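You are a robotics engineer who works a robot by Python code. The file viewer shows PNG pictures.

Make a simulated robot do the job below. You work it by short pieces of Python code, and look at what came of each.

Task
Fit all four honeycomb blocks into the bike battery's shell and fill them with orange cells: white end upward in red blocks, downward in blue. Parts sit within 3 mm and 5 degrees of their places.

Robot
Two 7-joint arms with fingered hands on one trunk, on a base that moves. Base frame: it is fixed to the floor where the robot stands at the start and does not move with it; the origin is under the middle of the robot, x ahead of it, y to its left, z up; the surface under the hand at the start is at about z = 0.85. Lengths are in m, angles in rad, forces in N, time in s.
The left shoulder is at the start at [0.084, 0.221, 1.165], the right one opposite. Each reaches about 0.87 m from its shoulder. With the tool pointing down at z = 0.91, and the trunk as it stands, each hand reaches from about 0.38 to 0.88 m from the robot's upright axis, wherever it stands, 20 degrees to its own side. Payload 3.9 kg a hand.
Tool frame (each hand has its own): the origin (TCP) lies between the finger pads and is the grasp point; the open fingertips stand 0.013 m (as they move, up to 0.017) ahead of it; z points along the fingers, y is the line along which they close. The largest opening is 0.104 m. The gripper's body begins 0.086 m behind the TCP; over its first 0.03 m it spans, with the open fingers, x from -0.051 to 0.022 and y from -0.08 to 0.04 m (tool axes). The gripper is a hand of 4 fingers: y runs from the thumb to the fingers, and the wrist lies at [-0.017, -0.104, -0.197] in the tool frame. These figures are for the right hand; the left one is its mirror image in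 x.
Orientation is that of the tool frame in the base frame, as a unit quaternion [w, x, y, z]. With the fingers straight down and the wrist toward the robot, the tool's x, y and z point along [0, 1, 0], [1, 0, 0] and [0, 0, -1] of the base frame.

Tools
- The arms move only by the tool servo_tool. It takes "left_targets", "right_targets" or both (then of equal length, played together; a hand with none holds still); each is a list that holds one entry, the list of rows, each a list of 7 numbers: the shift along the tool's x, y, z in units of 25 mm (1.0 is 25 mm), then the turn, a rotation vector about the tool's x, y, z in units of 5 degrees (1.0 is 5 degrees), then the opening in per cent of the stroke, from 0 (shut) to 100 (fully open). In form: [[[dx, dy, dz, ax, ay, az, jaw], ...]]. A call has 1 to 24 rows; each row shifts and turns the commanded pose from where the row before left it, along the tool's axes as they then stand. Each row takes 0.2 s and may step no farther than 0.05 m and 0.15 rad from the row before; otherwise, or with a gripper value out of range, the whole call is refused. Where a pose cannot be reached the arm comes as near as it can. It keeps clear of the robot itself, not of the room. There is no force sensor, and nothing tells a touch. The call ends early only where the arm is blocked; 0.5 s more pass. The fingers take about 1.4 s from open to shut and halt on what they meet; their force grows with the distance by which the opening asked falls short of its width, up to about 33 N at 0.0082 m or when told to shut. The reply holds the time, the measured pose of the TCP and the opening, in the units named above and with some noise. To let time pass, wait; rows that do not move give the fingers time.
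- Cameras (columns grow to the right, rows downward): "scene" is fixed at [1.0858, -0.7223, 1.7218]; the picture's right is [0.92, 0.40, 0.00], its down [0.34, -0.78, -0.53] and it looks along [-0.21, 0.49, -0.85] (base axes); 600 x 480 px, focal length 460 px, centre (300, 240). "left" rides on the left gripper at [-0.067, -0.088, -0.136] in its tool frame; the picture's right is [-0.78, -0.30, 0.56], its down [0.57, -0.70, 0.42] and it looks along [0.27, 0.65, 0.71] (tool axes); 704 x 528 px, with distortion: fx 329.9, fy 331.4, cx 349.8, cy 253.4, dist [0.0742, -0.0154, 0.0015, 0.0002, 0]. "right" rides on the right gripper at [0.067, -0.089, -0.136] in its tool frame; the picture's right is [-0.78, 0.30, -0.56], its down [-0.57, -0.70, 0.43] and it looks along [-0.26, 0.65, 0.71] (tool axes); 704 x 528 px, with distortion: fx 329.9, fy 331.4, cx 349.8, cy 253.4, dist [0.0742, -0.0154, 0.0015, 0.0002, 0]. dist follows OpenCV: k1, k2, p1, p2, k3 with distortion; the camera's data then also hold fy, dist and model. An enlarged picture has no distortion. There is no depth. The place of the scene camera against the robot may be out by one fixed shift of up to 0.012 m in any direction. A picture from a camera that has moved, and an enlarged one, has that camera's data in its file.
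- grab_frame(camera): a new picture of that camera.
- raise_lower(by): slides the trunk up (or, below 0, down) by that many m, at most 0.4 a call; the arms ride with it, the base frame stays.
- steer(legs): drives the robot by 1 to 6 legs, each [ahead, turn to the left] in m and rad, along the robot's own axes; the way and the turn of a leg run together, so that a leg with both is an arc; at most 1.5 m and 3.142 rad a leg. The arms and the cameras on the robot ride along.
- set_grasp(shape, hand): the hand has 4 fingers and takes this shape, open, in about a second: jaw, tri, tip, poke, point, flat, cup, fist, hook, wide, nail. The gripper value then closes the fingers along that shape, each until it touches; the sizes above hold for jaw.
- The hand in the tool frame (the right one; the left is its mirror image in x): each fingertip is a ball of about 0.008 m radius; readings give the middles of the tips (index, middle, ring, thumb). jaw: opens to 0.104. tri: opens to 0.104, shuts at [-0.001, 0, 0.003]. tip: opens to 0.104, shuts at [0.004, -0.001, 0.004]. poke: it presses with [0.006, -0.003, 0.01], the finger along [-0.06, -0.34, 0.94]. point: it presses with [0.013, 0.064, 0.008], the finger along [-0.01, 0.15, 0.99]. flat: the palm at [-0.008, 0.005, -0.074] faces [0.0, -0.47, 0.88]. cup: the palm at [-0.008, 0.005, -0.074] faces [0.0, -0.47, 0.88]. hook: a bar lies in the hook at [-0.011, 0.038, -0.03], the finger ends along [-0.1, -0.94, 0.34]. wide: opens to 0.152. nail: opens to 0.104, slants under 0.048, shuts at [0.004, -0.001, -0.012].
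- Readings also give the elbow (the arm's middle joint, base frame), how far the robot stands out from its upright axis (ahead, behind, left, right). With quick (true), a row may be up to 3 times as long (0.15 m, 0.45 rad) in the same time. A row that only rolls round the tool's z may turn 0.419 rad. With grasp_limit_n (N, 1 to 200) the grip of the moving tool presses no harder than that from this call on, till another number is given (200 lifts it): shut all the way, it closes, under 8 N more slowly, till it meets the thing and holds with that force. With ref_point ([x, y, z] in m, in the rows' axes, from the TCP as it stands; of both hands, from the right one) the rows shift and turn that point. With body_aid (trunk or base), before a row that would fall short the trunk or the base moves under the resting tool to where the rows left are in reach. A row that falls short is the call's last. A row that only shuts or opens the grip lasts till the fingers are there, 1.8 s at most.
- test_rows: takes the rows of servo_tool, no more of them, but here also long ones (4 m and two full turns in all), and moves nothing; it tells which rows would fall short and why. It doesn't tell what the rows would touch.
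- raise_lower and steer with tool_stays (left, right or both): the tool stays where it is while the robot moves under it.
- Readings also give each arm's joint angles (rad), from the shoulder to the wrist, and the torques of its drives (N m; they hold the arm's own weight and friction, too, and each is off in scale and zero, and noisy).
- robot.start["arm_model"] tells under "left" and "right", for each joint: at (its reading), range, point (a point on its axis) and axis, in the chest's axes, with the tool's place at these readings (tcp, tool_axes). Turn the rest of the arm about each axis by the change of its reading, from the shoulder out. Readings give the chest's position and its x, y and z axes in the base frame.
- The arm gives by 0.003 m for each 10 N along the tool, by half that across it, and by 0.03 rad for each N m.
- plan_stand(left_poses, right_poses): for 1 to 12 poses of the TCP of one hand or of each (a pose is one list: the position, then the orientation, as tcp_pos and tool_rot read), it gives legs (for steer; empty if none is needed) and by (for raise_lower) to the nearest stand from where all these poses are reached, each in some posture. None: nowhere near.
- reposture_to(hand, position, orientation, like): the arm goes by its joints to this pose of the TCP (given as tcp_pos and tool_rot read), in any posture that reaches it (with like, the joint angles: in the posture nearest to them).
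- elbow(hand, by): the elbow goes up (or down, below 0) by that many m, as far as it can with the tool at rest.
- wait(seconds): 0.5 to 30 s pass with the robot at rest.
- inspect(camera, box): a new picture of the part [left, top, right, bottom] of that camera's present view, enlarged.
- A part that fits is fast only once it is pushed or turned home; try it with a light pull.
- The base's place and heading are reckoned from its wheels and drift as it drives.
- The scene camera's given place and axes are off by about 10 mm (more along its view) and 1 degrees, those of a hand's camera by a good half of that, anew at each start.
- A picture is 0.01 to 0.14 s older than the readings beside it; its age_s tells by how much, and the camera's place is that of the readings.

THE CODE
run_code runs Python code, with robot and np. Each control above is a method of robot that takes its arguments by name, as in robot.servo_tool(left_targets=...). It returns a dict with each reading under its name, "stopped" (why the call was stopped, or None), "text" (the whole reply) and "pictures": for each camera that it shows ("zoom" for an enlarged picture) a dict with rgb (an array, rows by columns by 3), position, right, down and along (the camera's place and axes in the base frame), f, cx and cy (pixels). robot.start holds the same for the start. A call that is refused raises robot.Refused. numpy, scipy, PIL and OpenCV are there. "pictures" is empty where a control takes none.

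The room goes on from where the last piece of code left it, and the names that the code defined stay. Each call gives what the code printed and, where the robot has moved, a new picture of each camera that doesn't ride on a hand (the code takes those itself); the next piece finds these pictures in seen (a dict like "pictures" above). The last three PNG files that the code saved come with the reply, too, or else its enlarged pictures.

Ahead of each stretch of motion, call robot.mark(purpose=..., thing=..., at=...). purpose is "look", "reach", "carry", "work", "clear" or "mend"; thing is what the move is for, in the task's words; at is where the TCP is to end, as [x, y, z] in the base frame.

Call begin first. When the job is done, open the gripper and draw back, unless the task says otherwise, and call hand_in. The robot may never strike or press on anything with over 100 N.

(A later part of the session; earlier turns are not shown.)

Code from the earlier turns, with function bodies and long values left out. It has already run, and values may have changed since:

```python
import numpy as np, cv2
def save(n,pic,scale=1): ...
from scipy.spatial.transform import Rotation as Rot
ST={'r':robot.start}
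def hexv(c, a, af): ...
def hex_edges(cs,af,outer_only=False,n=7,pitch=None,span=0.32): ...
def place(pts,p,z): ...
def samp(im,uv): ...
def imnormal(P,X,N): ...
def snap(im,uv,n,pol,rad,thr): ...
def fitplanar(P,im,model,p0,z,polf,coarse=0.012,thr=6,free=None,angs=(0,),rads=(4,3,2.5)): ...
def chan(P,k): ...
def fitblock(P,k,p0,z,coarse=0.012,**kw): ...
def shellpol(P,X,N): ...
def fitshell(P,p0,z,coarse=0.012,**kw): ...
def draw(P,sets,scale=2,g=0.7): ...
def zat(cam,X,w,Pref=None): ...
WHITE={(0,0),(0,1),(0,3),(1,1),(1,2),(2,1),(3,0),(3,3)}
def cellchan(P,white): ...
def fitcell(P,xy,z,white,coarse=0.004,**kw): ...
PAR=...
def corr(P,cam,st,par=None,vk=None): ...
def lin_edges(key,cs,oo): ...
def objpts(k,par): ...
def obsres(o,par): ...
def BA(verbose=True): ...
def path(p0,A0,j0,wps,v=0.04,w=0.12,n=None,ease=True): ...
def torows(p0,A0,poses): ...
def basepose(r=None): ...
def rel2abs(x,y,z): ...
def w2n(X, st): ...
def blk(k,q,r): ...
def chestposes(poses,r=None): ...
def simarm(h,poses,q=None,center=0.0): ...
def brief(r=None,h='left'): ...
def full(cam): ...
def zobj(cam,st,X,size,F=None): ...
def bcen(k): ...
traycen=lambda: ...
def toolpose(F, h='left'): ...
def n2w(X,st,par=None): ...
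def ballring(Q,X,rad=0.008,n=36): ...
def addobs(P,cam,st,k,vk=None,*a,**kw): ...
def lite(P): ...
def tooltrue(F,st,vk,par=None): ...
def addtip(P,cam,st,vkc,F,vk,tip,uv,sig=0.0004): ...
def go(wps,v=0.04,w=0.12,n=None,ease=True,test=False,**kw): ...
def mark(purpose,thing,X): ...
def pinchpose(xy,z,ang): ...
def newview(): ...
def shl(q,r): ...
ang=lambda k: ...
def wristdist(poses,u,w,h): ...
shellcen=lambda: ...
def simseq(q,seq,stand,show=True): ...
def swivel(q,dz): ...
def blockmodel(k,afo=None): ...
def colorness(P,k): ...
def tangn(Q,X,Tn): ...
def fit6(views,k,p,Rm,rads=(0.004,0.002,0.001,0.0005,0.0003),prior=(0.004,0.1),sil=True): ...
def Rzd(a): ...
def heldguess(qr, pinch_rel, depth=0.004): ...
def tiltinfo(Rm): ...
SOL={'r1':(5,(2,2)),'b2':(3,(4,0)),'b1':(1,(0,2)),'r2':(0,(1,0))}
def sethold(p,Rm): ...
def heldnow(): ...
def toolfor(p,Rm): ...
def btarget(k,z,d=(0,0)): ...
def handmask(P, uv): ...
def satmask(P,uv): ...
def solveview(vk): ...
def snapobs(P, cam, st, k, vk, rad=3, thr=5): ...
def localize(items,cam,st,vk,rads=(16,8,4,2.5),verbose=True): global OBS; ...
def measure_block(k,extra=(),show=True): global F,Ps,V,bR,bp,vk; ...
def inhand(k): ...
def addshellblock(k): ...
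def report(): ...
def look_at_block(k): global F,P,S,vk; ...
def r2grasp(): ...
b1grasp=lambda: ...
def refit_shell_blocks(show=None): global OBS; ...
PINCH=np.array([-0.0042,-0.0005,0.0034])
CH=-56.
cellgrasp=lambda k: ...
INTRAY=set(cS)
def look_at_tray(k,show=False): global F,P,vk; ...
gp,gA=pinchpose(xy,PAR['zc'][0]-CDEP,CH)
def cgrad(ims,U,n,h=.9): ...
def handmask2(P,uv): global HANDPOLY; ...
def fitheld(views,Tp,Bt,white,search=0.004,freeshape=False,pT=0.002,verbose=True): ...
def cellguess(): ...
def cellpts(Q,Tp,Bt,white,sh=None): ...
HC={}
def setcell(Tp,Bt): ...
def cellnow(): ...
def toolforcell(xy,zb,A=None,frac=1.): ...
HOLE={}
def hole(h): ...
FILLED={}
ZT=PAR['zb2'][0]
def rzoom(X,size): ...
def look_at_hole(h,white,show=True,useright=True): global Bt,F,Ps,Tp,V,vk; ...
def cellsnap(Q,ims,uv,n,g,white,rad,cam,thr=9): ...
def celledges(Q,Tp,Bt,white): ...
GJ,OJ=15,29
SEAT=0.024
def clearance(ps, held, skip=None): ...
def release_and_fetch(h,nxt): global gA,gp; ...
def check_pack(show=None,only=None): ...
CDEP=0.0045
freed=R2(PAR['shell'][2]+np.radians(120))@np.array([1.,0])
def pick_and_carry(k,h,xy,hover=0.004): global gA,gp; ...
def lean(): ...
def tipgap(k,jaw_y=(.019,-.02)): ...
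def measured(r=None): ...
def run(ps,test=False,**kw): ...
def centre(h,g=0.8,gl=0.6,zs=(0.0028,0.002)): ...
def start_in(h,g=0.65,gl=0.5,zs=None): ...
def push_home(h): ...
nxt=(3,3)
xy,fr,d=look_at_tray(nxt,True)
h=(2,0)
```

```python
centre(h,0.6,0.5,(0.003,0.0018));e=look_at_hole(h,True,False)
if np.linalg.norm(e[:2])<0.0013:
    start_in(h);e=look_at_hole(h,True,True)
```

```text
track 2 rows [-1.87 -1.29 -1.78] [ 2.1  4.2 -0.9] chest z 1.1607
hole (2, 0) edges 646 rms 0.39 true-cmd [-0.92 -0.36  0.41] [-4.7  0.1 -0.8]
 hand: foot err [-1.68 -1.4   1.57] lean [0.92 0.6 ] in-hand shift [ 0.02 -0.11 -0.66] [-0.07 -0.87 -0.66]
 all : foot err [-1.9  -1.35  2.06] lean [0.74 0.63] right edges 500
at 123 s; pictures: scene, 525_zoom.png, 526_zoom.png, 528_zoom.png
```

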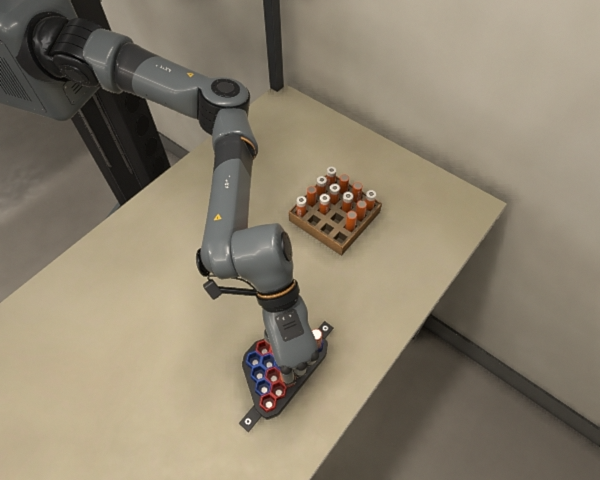

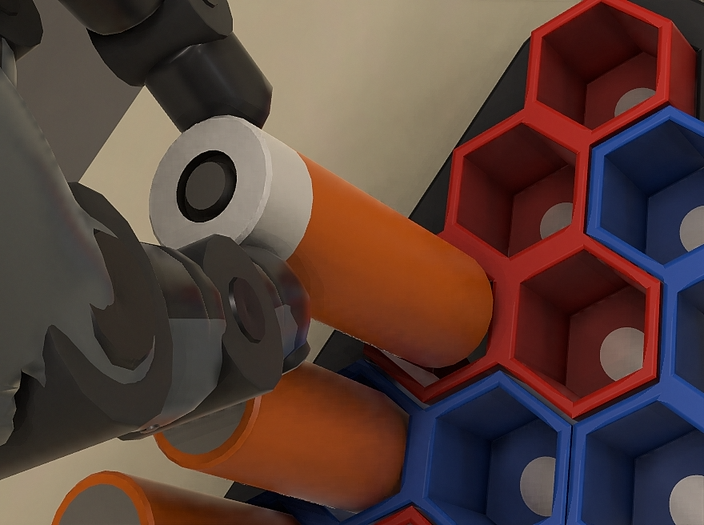

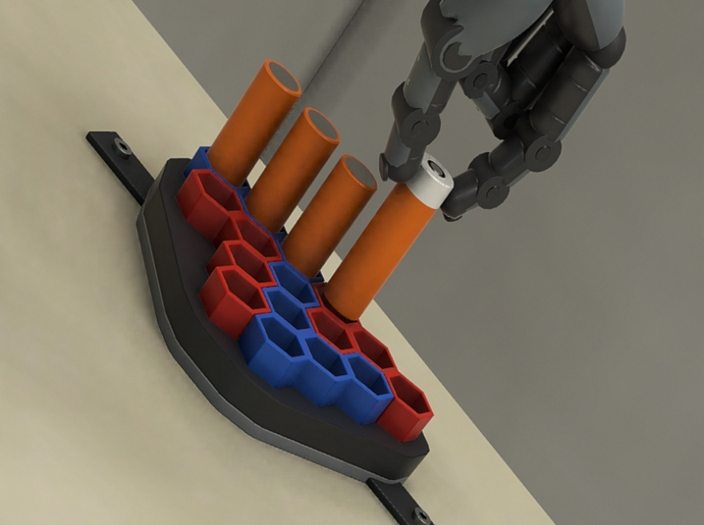

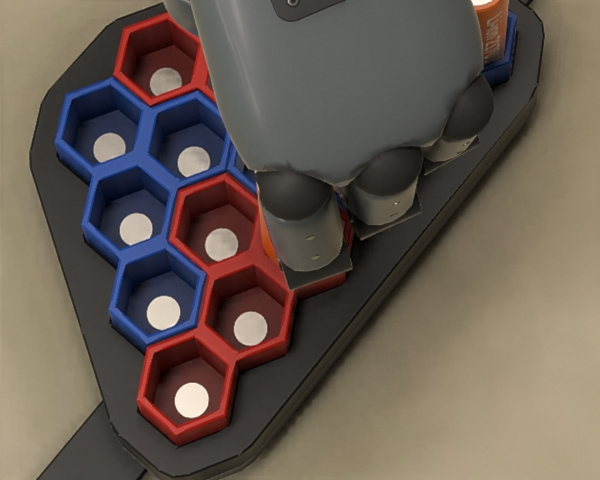

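```python
start_in(h,g=0.85,gl=0,zs=[0.0018,0.0005,-0.0018]);e=look_at_hole(h,True,True)
```

```text
track 3 rows [-1.63  0.55 -0.41] [ 2.1  4.2 -0.9] chest z 1.1607
hole (2, 0) edges 655 rms 0.39 true-cmd [0.08 0.26 1.08] [ 0.2 -0.1  0. ]
 cellfit n [[24, 31, 23, 10, 8]] med 0.29 sd [0.25 0.06 0.27 0.14 0.05] 
 hand: foot err [-0.18  1.15 -1.46] lean [ 0.91 -0.3 ] in-hand shift [ 0.22 -0.05 -0.74] [ 0.02  1.08 -0.74]
 cellfit n [[24, 31, 23, 10, 8], [24, 41, 19, 13, 9], [0, 17, 9, 0, 0]] med 0.36 sd [0.07 0.03 0.06 0.07 0.05] 
 all : foot err [-0.37  1.2  -1.04] lean [ 0.75 -0.28] right edges 485
at 124 s; pictures: scene, a.png, b.png, c.png
```

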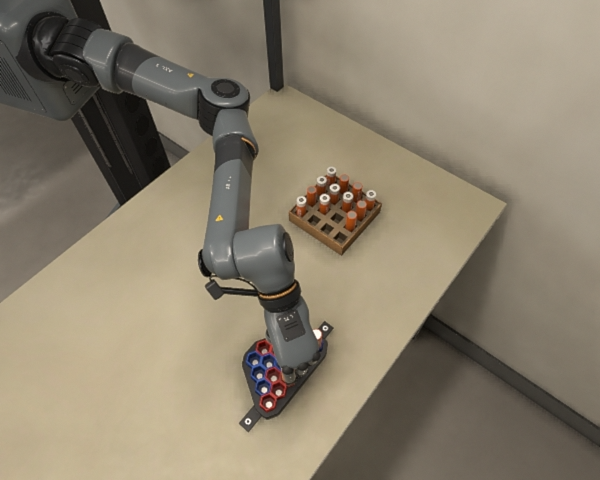

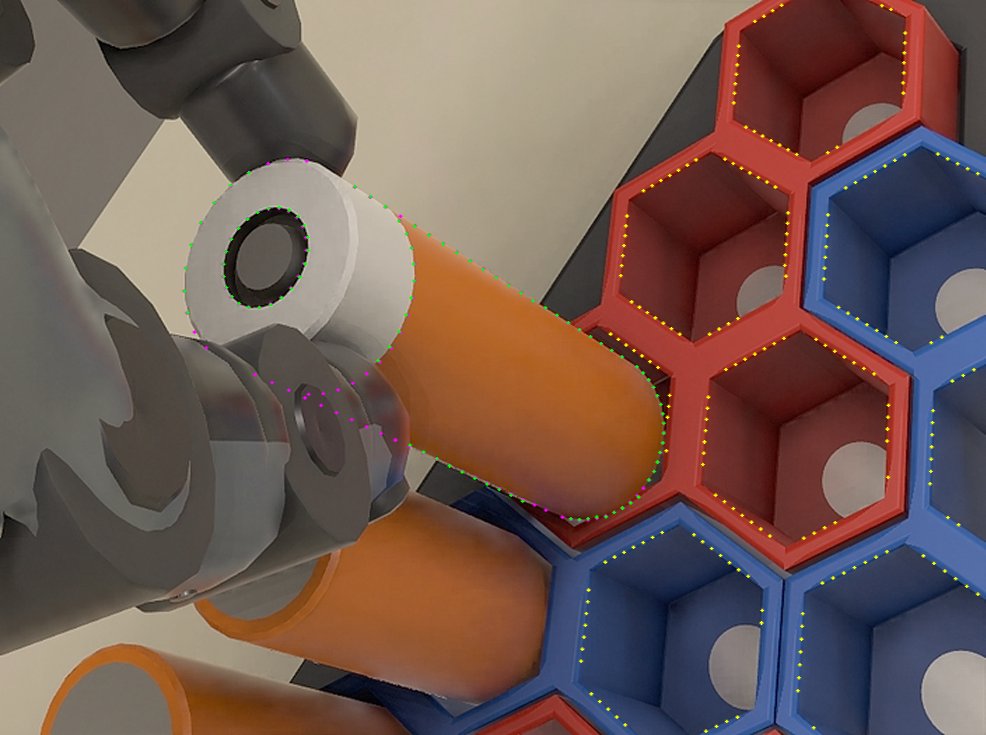

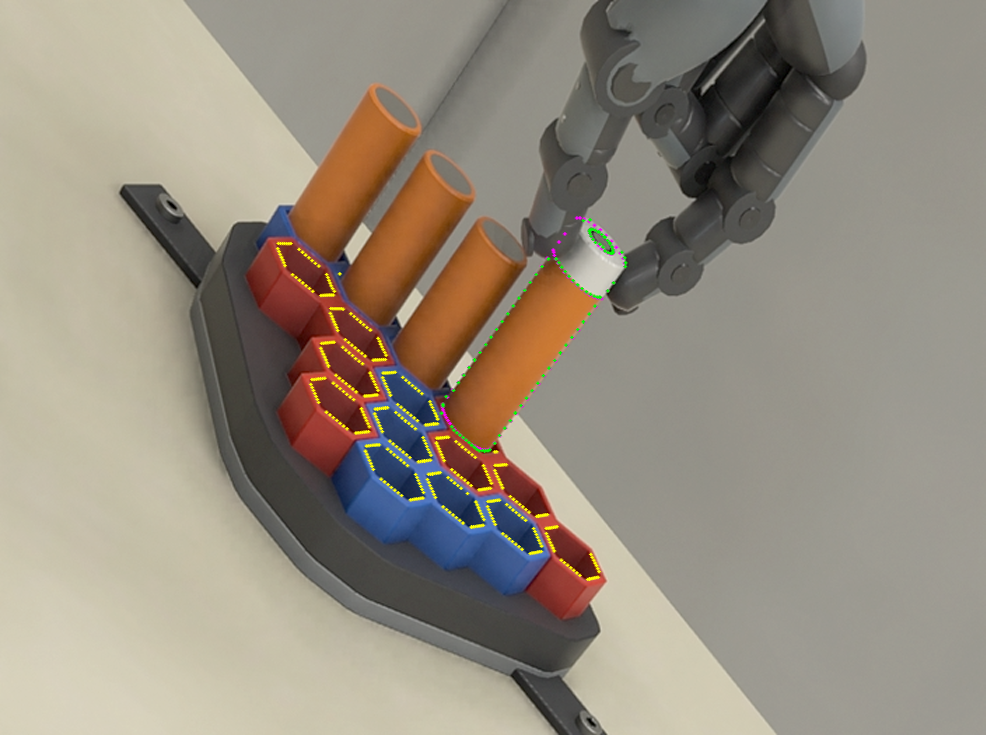

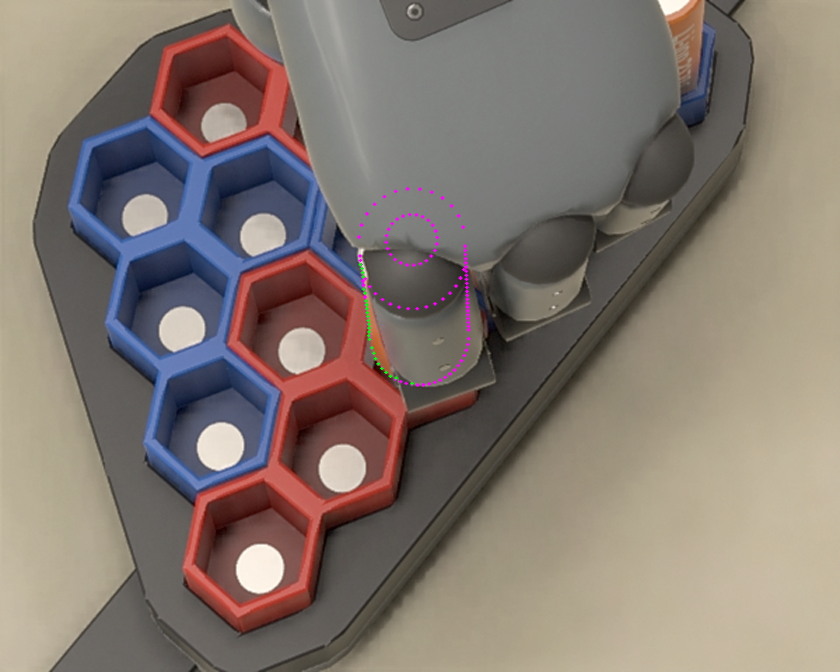

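```python
start_in(h,g=0.65,gl=0,zs=[-0.0012,-0.0025,-0.0042]);e=look_at_hole(h,True,False)
```

```text
track 3 rows [-3.01  0.08 -2.06] [ 2.1  4.2 -0.9] chest z 1.1607
hole (2, 0) edges 587 rms 0.65 true-cmd [-1.21  0.34 -0.17] [-7.3 -6.7 -2.1]
 hand: foot err [ 0.25  0.17 -4.67] lean [-0.32  0.36] in-hand shift [ 0.29  0.17 -0.3 ] [ 1.14 -0.09 -0.3 ]
 all : foot err [-0.76  0.43 -4.64] lean [0.62 0.1 ] right edges 480
at 125 s; pictures: scene, 541_zoom.png, 542_zoom.png, 544_zoom.png
```

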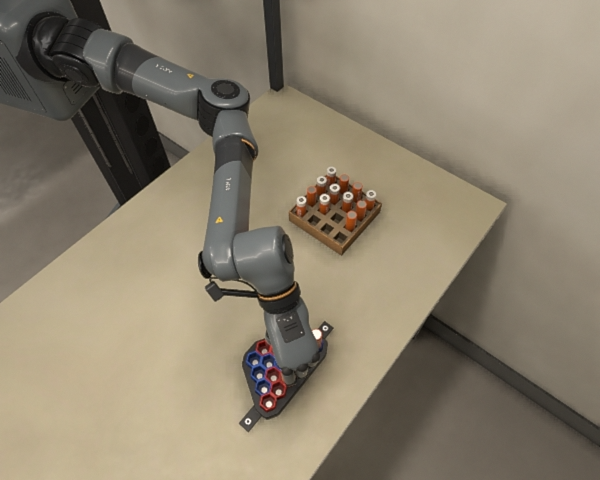

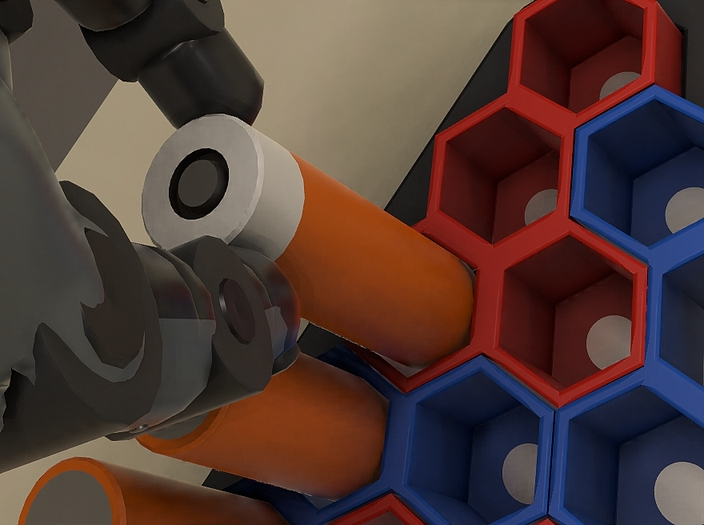

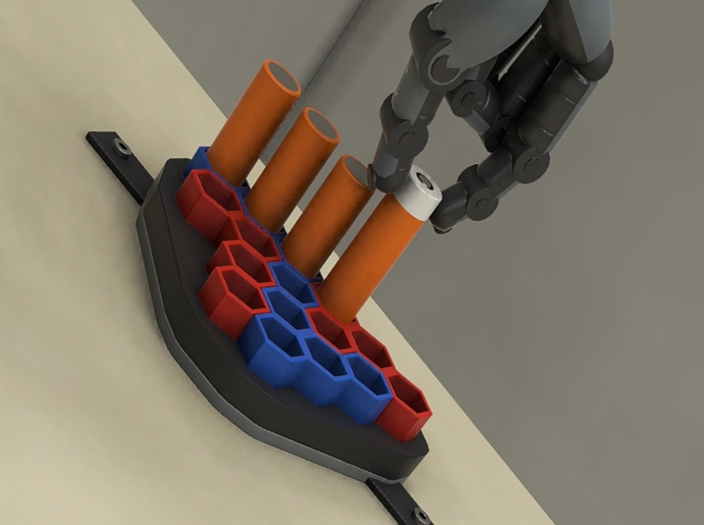

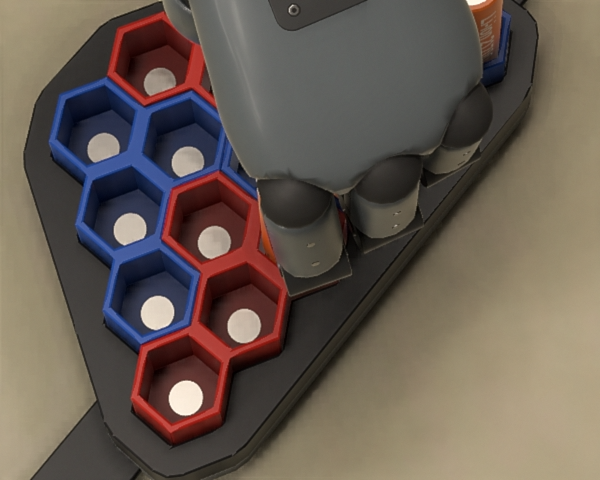

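```python
run([(*toolforcell(hole(h)+[-0.0003,0.0002],ZT+z,frac=0),GJ) for z in (-0.011,-0.019,-0.0232,-0.0242)])
nxt=(0,3);release_and_fetch(h,nxt)
refit_shell_blocks();check_pack('bc');xy,fr,d=look_at_tray(nxt,True)
```

```text
track 4 rows [-3.07  0.92 -0.9 ] [ 2.1  4.2 -0.9] chest z 1.1608
  track 1 rows [-2.97  1.02 -0.9 ] [ 2.1  4.2 -0.9] chest z 1.1607
  track 12 rows [-1.   -0.13 -0.7 ] [ 0.6 -4.4 -5.4] chest z 1.1601
r1 moved [ 0.   -0.01 -0.02] 0.78
b2 moved [ 0.03 -0.01  1.58] 0.55
b1 moved [ 0.01 -0.    0.15] 0.89
r2 moved [-0.09  0.41 -0.72] 0.77
r1 offset mm [0.09 0.14] deg 0.02
b2 offset mm [0.16 0.18] deg 0.15
b1 offset mm [0.38 0.04] deg -0.05
r2 offset mm [0.37 0.09] deg -0.03
 cell (5, 0) white down top - seat [-0.1  0.5  0. ] fits 1.0 1.0
 cell (4, 0) white down top - seat [ 0.3 -0.  -0. ] fits 1.0 1.0
 cell (3, 0) white down top - seat [-0.5  0.  -0. ] fits 1.0 1.0
 cell (2, 0) white up top - seat [-0.1  0.4 -0.1] fits 1.0 1.0
vL50 [ 2.03 -0.35  0.89 -0.06 -0.71 -0.77] +- [0.18 0.26 0.28 1.22 1.03 0.77] [((0, 3), 15, 0.15), ((0, 1), 24, 0.1), ((1, 0), 24, 0.09), ((0, 0), 24, 0.11), ((2, 0), 24, 0.19), ((3, 0), 24, 0.1)]
tray: true-cmd [ 2.3  -1.15  1.47] [3.6 0.7 0.3] cell off [0.04 0.05] 1.0 n 6
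at 131 s; pictures: scene, b.png, c.png, a.png
```

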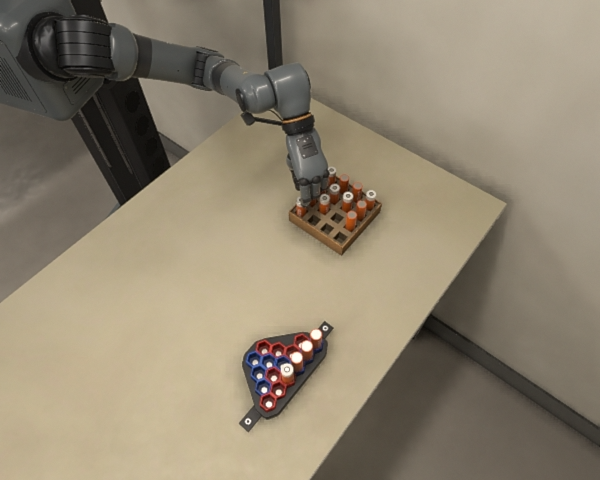

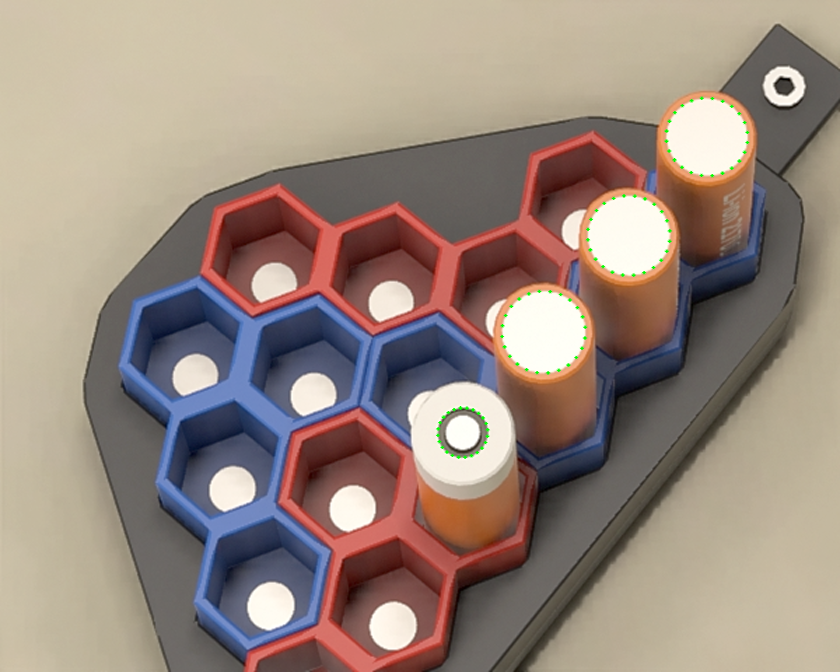

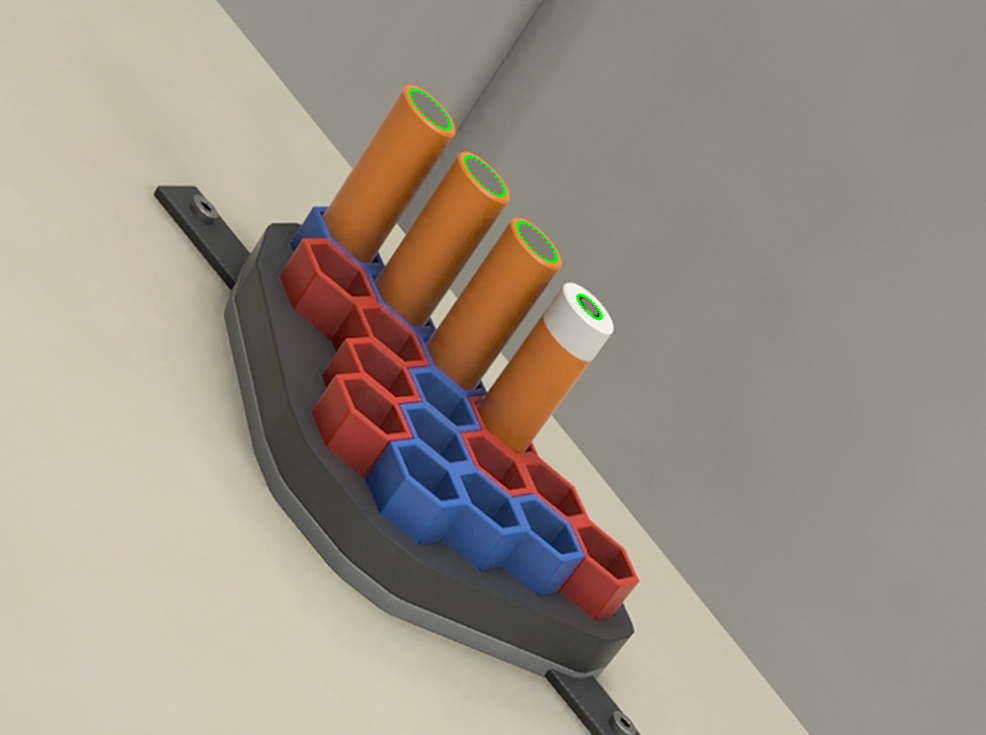

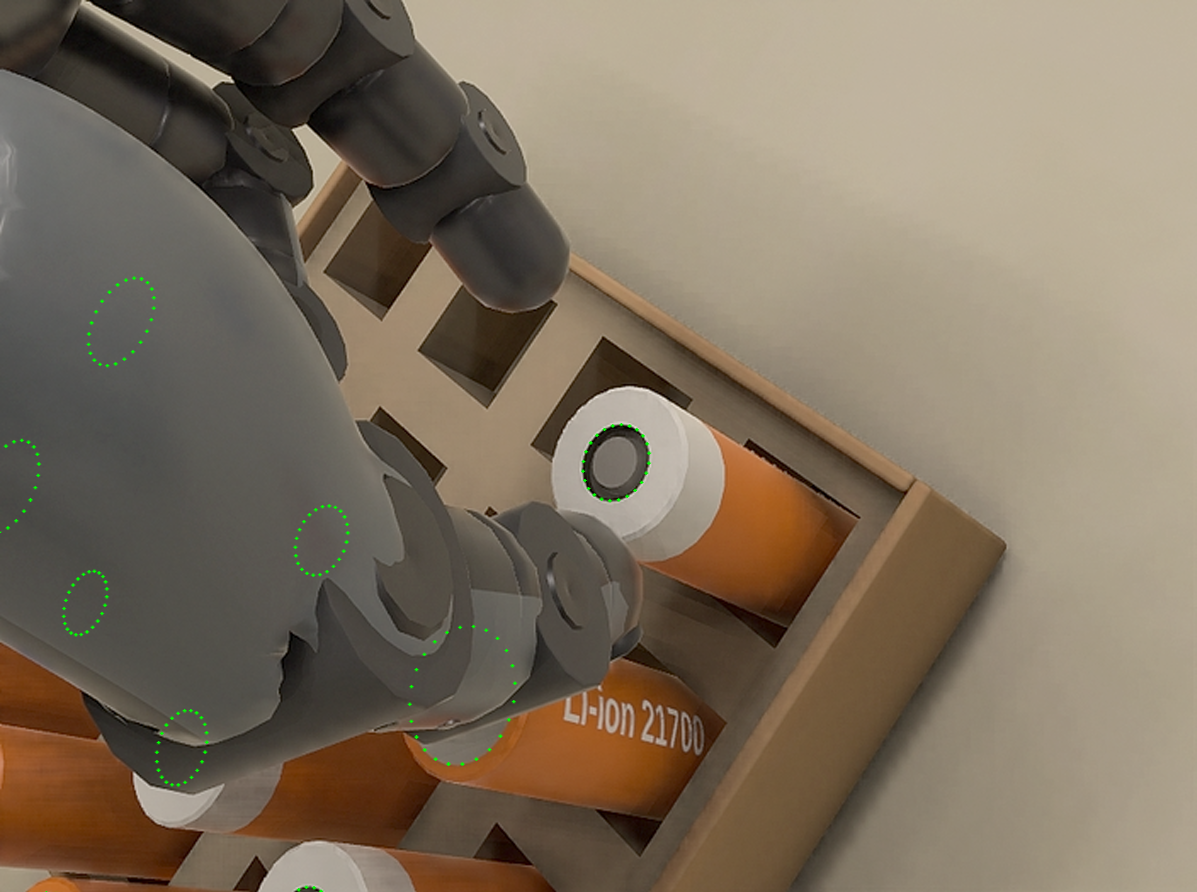

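```python
PAR['b2S']=PAR['b2S']-np.array([0.00009,0.00003,0.00238])
def refit_shell_blocks(show=None):
    S2=zobj('scene',None,shellcen(),.1);Q=corr(S2,'scene',None);sets=[];s=''
    for k in SOL:
        p,inf=fitblock(Q,k,PAR[k+'S'],PAR['zb2'][0],.002,free=[0,1,2,3]);sets.append((inf['uv'],(0,255,0)))
        s+=f" {k} moved {np.round((p[:3]-PAR[k+'S'])*1e3,2)} {inf['frac']:.2f};"
        if inf['frac']>.62:PAR[k+'S']=p[:3].copy()
    print(s)
    if show:save(show,draw(Q,sets,1.7))
BIAS=dict(B=np.array([-.0016,.0009,-.0015]),T=np.array([-.0002,.0002,-.0015]))
def pick_and_carry(k,h,xy,hover=0.004):
    global gp,gA
    assert (k in WHITE)==(HOLE[h][0][0]=='r') and k in INTRAY and h not in FILLED
    gp,gA=pinchpose(xy,PAR['zc'][0]-CDEP,CH)
    run([(gp+[0,0,.011],gA,OJ),(gp+[0,0,.003],gA,OJ),(gp,gA,OJ)])
    run([(gp,gA,GJ)]);w=ST['r']['left_grip_width'];print('grip width',w);assert w>0.0135
    HC['T']=PINCH+[-0.0003,-0.0004,-CDEP-0.0012];HC['B']=HC['T']+[0,-0.0004,0.07];INTRAY.discard(k)
    H=hole(h);ln=(BIAS['T']-BIAS['B'])/.07
    A=Rot.from_rotvec([ln[1],-ln[0],0]).as_matrix()@gA
    hp,hA=toolforcell(H-BIAS['B'][:2],ZT+hover-BIAS['B'][2],A,frac=0)
    mark('carry','orange cell',hp-[0,0,hover+(SEAT if h[1]==0 else .009)])
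    f3=np.r_[freed,0];d=hp+f3*.02-gp;d[2]=0;d/=np.linalg.norm(d);zc_=hp[2]-hover+BIAS['B'][2]-ZT+0.9445
    ps=[(gp+[0,0,.012],gA,GJ),(gp+[0,0,.04],gA,GJ)]
    ps+=path(*ps[-1],[(gp+[0,0,.078]+d*.004,gA,GJ),(np.r_[(gp+d*.05)[:2],gp[2]+.092],gA,GJ),(np.r_[(hp+f3*.022-d*.03)[:2],zc_+.003],hA,GJ),(np.r_[(hp+f3*.013)[:2],zc_-.018],hA,GJ),(hp+f3*.003+[0,0,.012],hA,GJ),(hp,hA,GJ)],v=0.04)
    c=clearance(ps,True);print('rows',len(ps),'clearance mm',round(c*1e3,1));assert c>.0015,c
    run(ps)
# sign check of the pre-tilt: the top must move against the expected lean
ln=(BIAS['T']-BIAS['B'])/.07;print(ln,Rot.from_rotvec([ln[1],-ln[0],0]).apply([0,0,1.]))
h=(1,0);pick_and_carry(nxt,h,xy,hover=0.005);e=look_at_hole(h,True,True)
```

```text
[ 0.02 -0.01  0.  ] [-0.02    0.01    0.9998]
  track 3 rows [-0.53 -0.28  0.67] [ 5.2 -1.1 -5.1] chest z 1.1601
  track 1 rows [-0.64 -0.48  0.57] [ 5.2 -1.1 -5.1] chest z 1.1601
grip width 0.018
rows 16 clearance mm 6.5
  track 16 rows [-3.88  1.29 -0.78] [ 7.2  2.3 -5.2] chest z 1.1606
hole (1, 0) edges 537 rms 0.36 true-cmd [-1.77  1.08  0.11] [ 7.5  7.1 -0.3]
 cellfit n [[24, 32, 25, 10, 6]] med 0.2 sd [0.19 0.03 0.22 0.1  0.04] 
 hand: foot err [-0.42  0.4   4.87] lean [ 0.01 -0.05] in-hand shift [ 0.85 -0.26 -1.74] [ 0.23 -0.29 -1.74]
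 cellfit n [[24, 32, 25, 10, 6], [24, 41, 25, 13, 6], [0, 11, 8, 0, 0]] med 0.43 sd [0.08 0.03 0.07 0.06 0.04] 
 all : foot err [-0.32  0.4   4.65] lean [ 0.11 -0.07] right edges 476
at 137 s; pictures: scene, a.png, b.png, c.png
```

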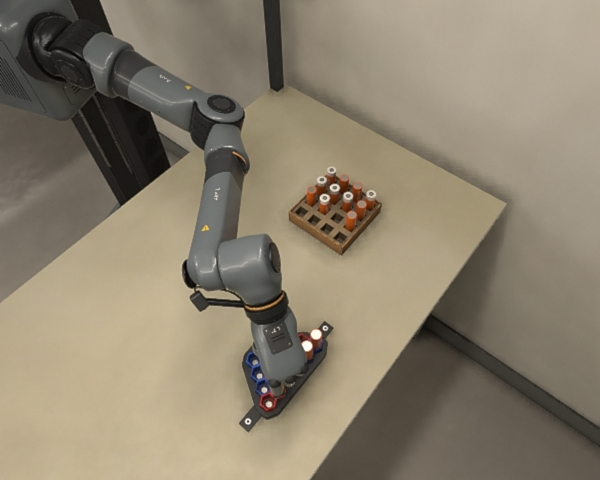

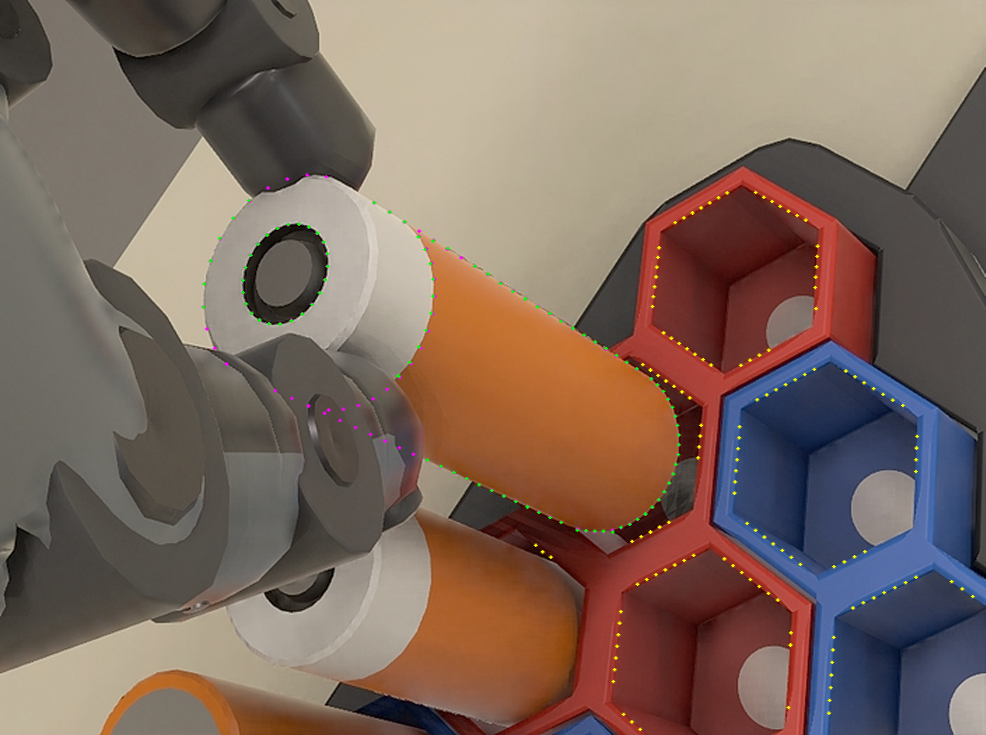

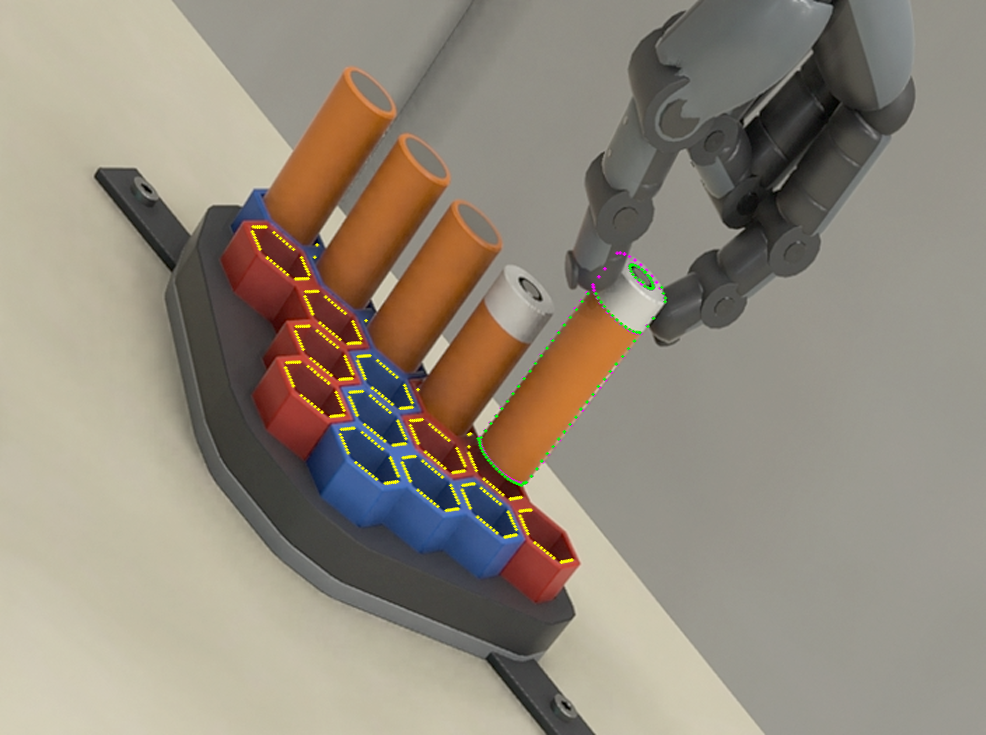

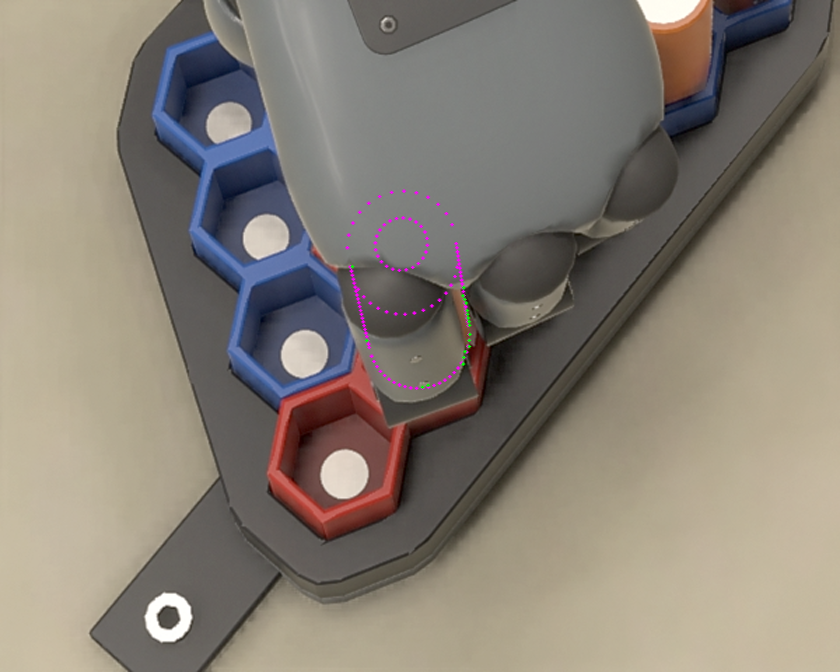

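```python
start_in(h,g=0.6,gl=0,zs=[0.002,0.0,-0.002,-0.0035]);e=look_at_hole(h,True,False)
```

```text
track 4 rows [-2.43 -0.11 -1.23] [-1.   0.9 -5.2] chest z 1.1606
hole (1, 0) edges 534 rms 0.38 true-cmd [ 0.12 -0.7  -0.45] [-7.  -4.6 -0.3]
 hand: foot err [ 0.51 -0.43 -4.04] lean [-0.32 -0.05] in-hand shift [-0.    0.13 -0.1 ] [ 0.2   0.59 -0.1 ]
 all : foot err [ 0.44 -0.43 -3.91] lean [-0.36 -0.04] right edges 456
at 138 s; pictures: scene, 571_zoom.png, 572_zoom.png, 574_zoom.png
```

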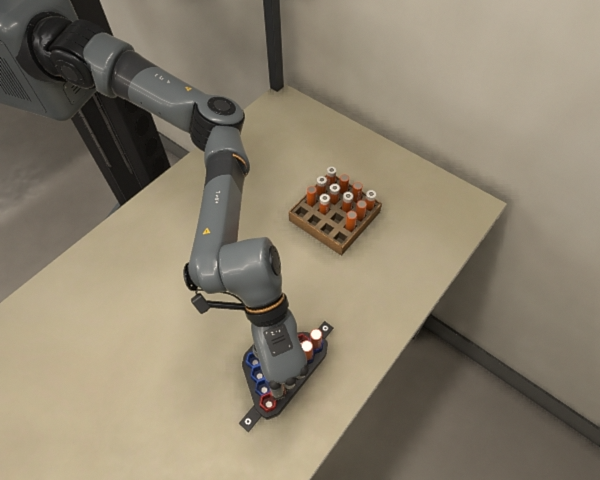

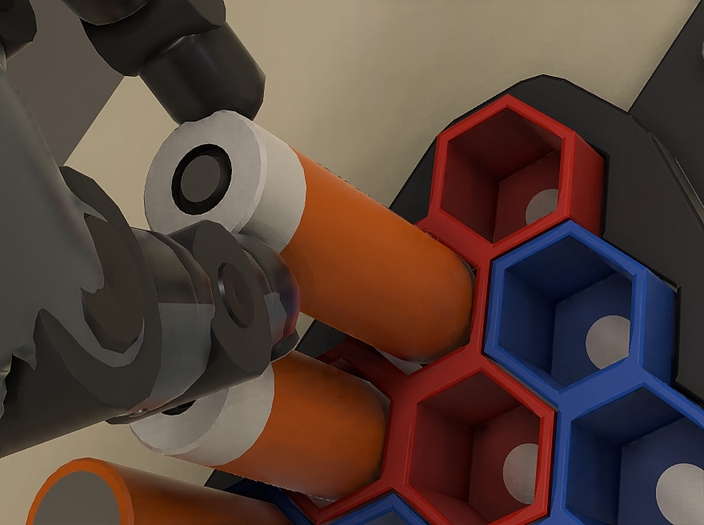

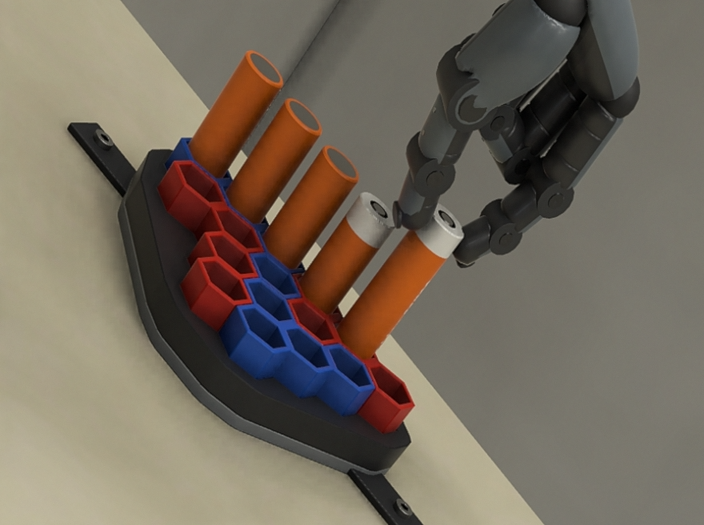

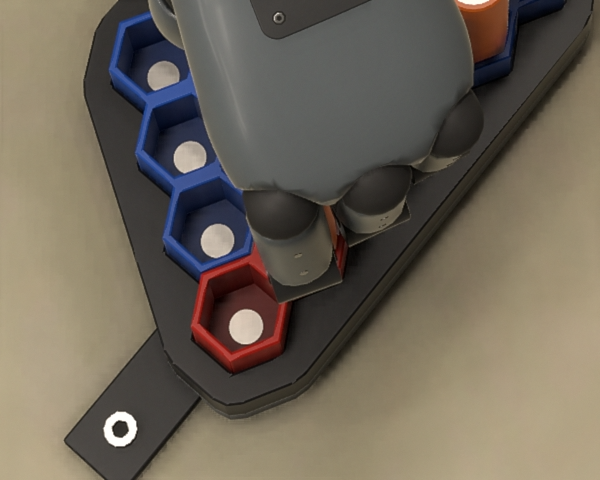

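```python
def push_home(h):
    B=cellnow()[1];xy=(B[:2]+hole(h))/2
    run([(*toolforcell(xy,ZT+z,frac=0),GJ) for z in (-0.011,-0.019,-0.0232,-0.0242)])
push_home(h)
nxt=(1,2);release_and_fetch(h,nxt)
refit_shell_blocks();check_pack('bc');xy,fr,d=look_at_tray(nxt,True)
```

```text
track 4 rows [-1.48 -0.14 -1.04] [-0.2 -0.9 -2.5] chest z 1.1606
  track 1 rows [-1.28 -0.15 -1.34] [ 0.9  1.7 -7. ] chest z 1.1606
  track 13 rows [-0.64 -0.96  1.48] [ 2.  -0.2 -3.1] chest z 1.159
 r1 moved [-0.  0. -0.] 0.78; b2 moved [0.07 0.03 2.58] 0.56; b1 moved [ 0.01 -0.01 -0.12] 0.89; r2 moved [ 0.08 -0.14 -1.91] 0.60;
 cell (5, 0) white down top - seat [-0.1  0.5 -0. ] fits 1.0 1.0
 cell (4, 0) white down top - seat [ 0.4  0.  -0. ] fits 1.0 1.0
 cell (3, 0) white down top - seat [-0.3  0.  -0. ] fits 1.0 1.0
 cell (2, 0) white up top - seat [-0.1  0.3 -0.1] fits 1.0 1.0
 cell (1, 0) white up top - seat [ 0.1 -0.3 -0.1] fits 1.0 1.0
vL53 [ 0.62 -0.96  0.12 -0.01 -0.35 -0.88] +- [0.21 0.25 0.23 1.28 1.38 0.97] [((0, 1), 12, 0.19), ((1, 2), 14, 0.14), ((0, 2), 24, 0.29), ((1, 0), 24, 0.2), ((0, 0), 24, 0.21)]
tray: true-cmd [ 1.58 -0.38 -0.13] [-1.1  1.3  0.8] cell off [-0.    0.03] 1.0 n 5
at 144 s; pictures: scene, b.png, c.png, a.png
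```

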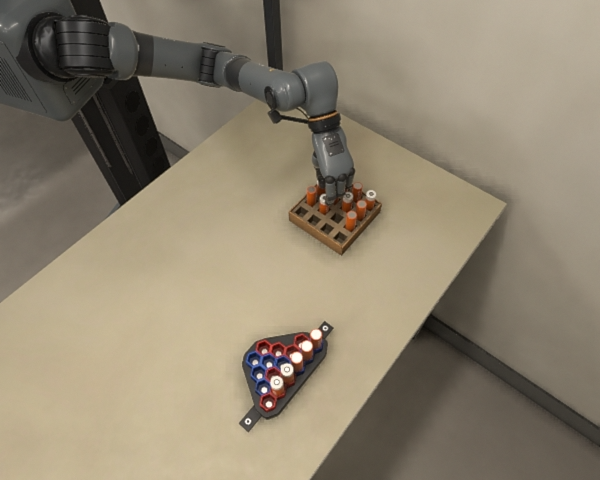

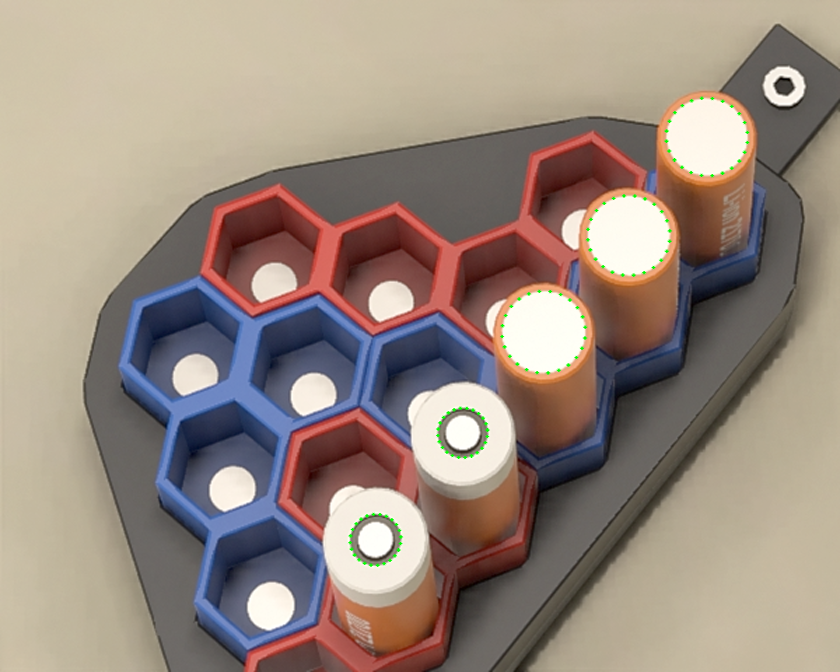

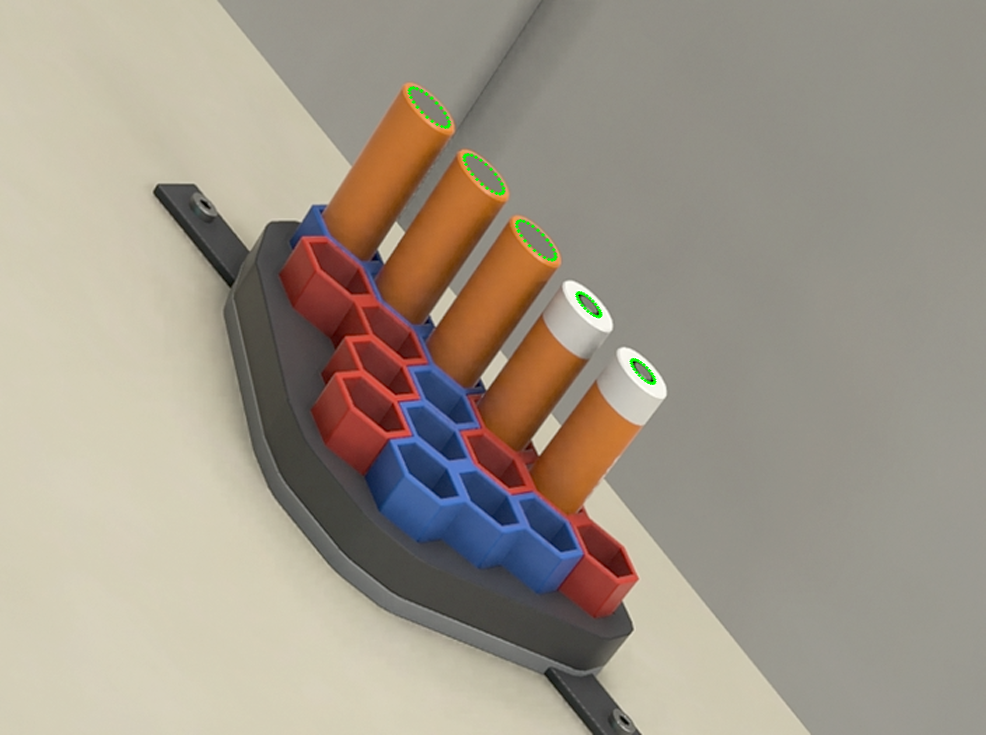

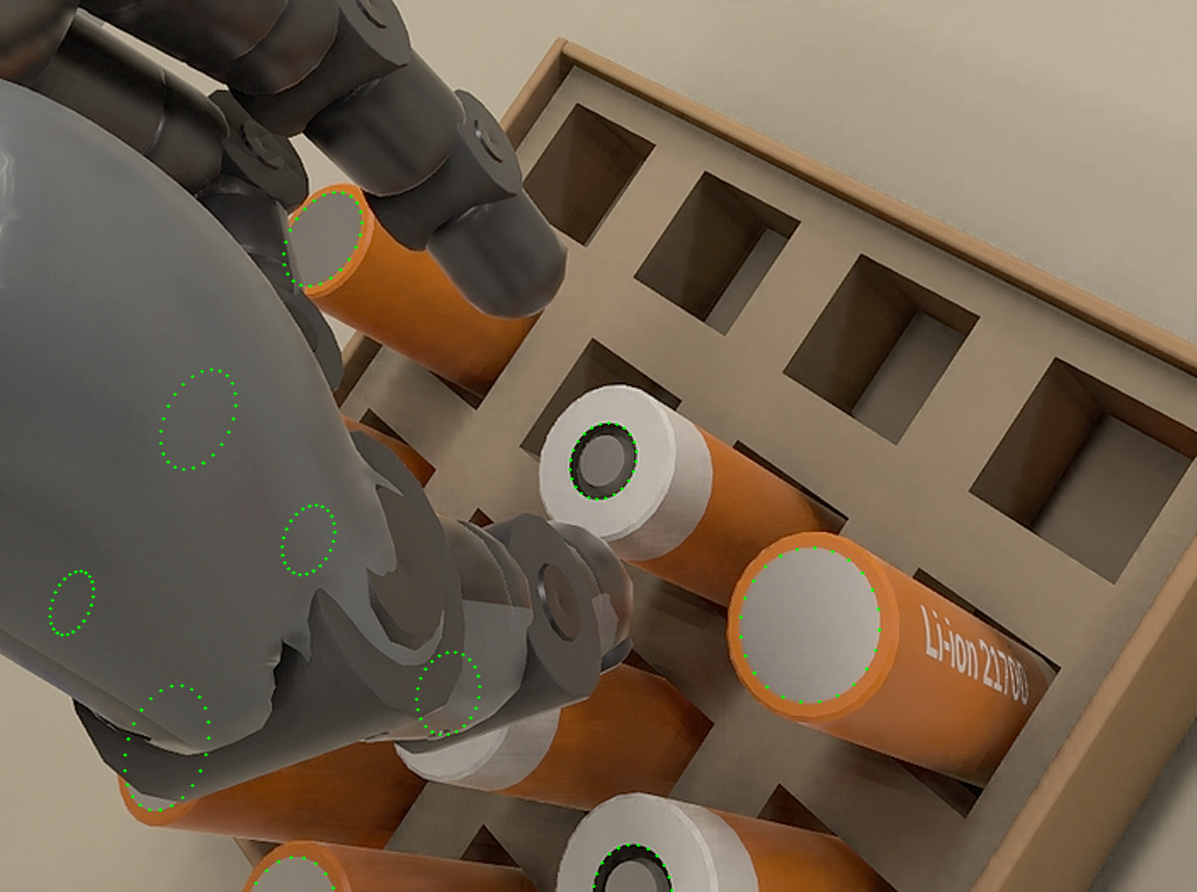

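```python
h=(0,0);pick_and_carry(nxt,h,xy,hover=0.004);e=look_at_hole(h,True,True)
```

```text
track 3 rows [-1.63 -0.04  0.25] [ 2.8  1.9 -2.3] chest z 1.159
  track 1 rows [-1.15 -0.75  0.65] [-0.9  0.3 -4.9] chest z 1.159
grip width 0.0173
rows 17 clearance mm 5.4
  track 17 rows [ 0.28  0.29 -1.91] [ 5.2 -1.   2.2] chest z 1.1588
hole (0, 0) edges 369 rms 0.47 true-cmd [ 0.11  1.24 -0.76] [3.7 0.  4. ]
 cellfit n [[23, 33, 23, 10, 7]] med 0.22 sd [0.21 0.05 0.24 0.11 0.05] 
 hand: foot err [2.03 1.51 2.04] lean [ 0.61 -0.25] in-hand shift [ 2.15  0.45 -2.69] [ 0.31  0.93 -2.69]
 cellfit n [[23, 33, 23, 10, 7], [24, 42, 25, 13, 8], [0, 5, 10, 1, 0]] med 0.4 sd [0.08 0.03 0.07 0.07 0.04] 
 all : foot err [1.66 1.54 2.82] lean [ 0.29 -0.2 ] right edges 451
at 150 s; pictures: scene, a.png, b.png, c.png
```

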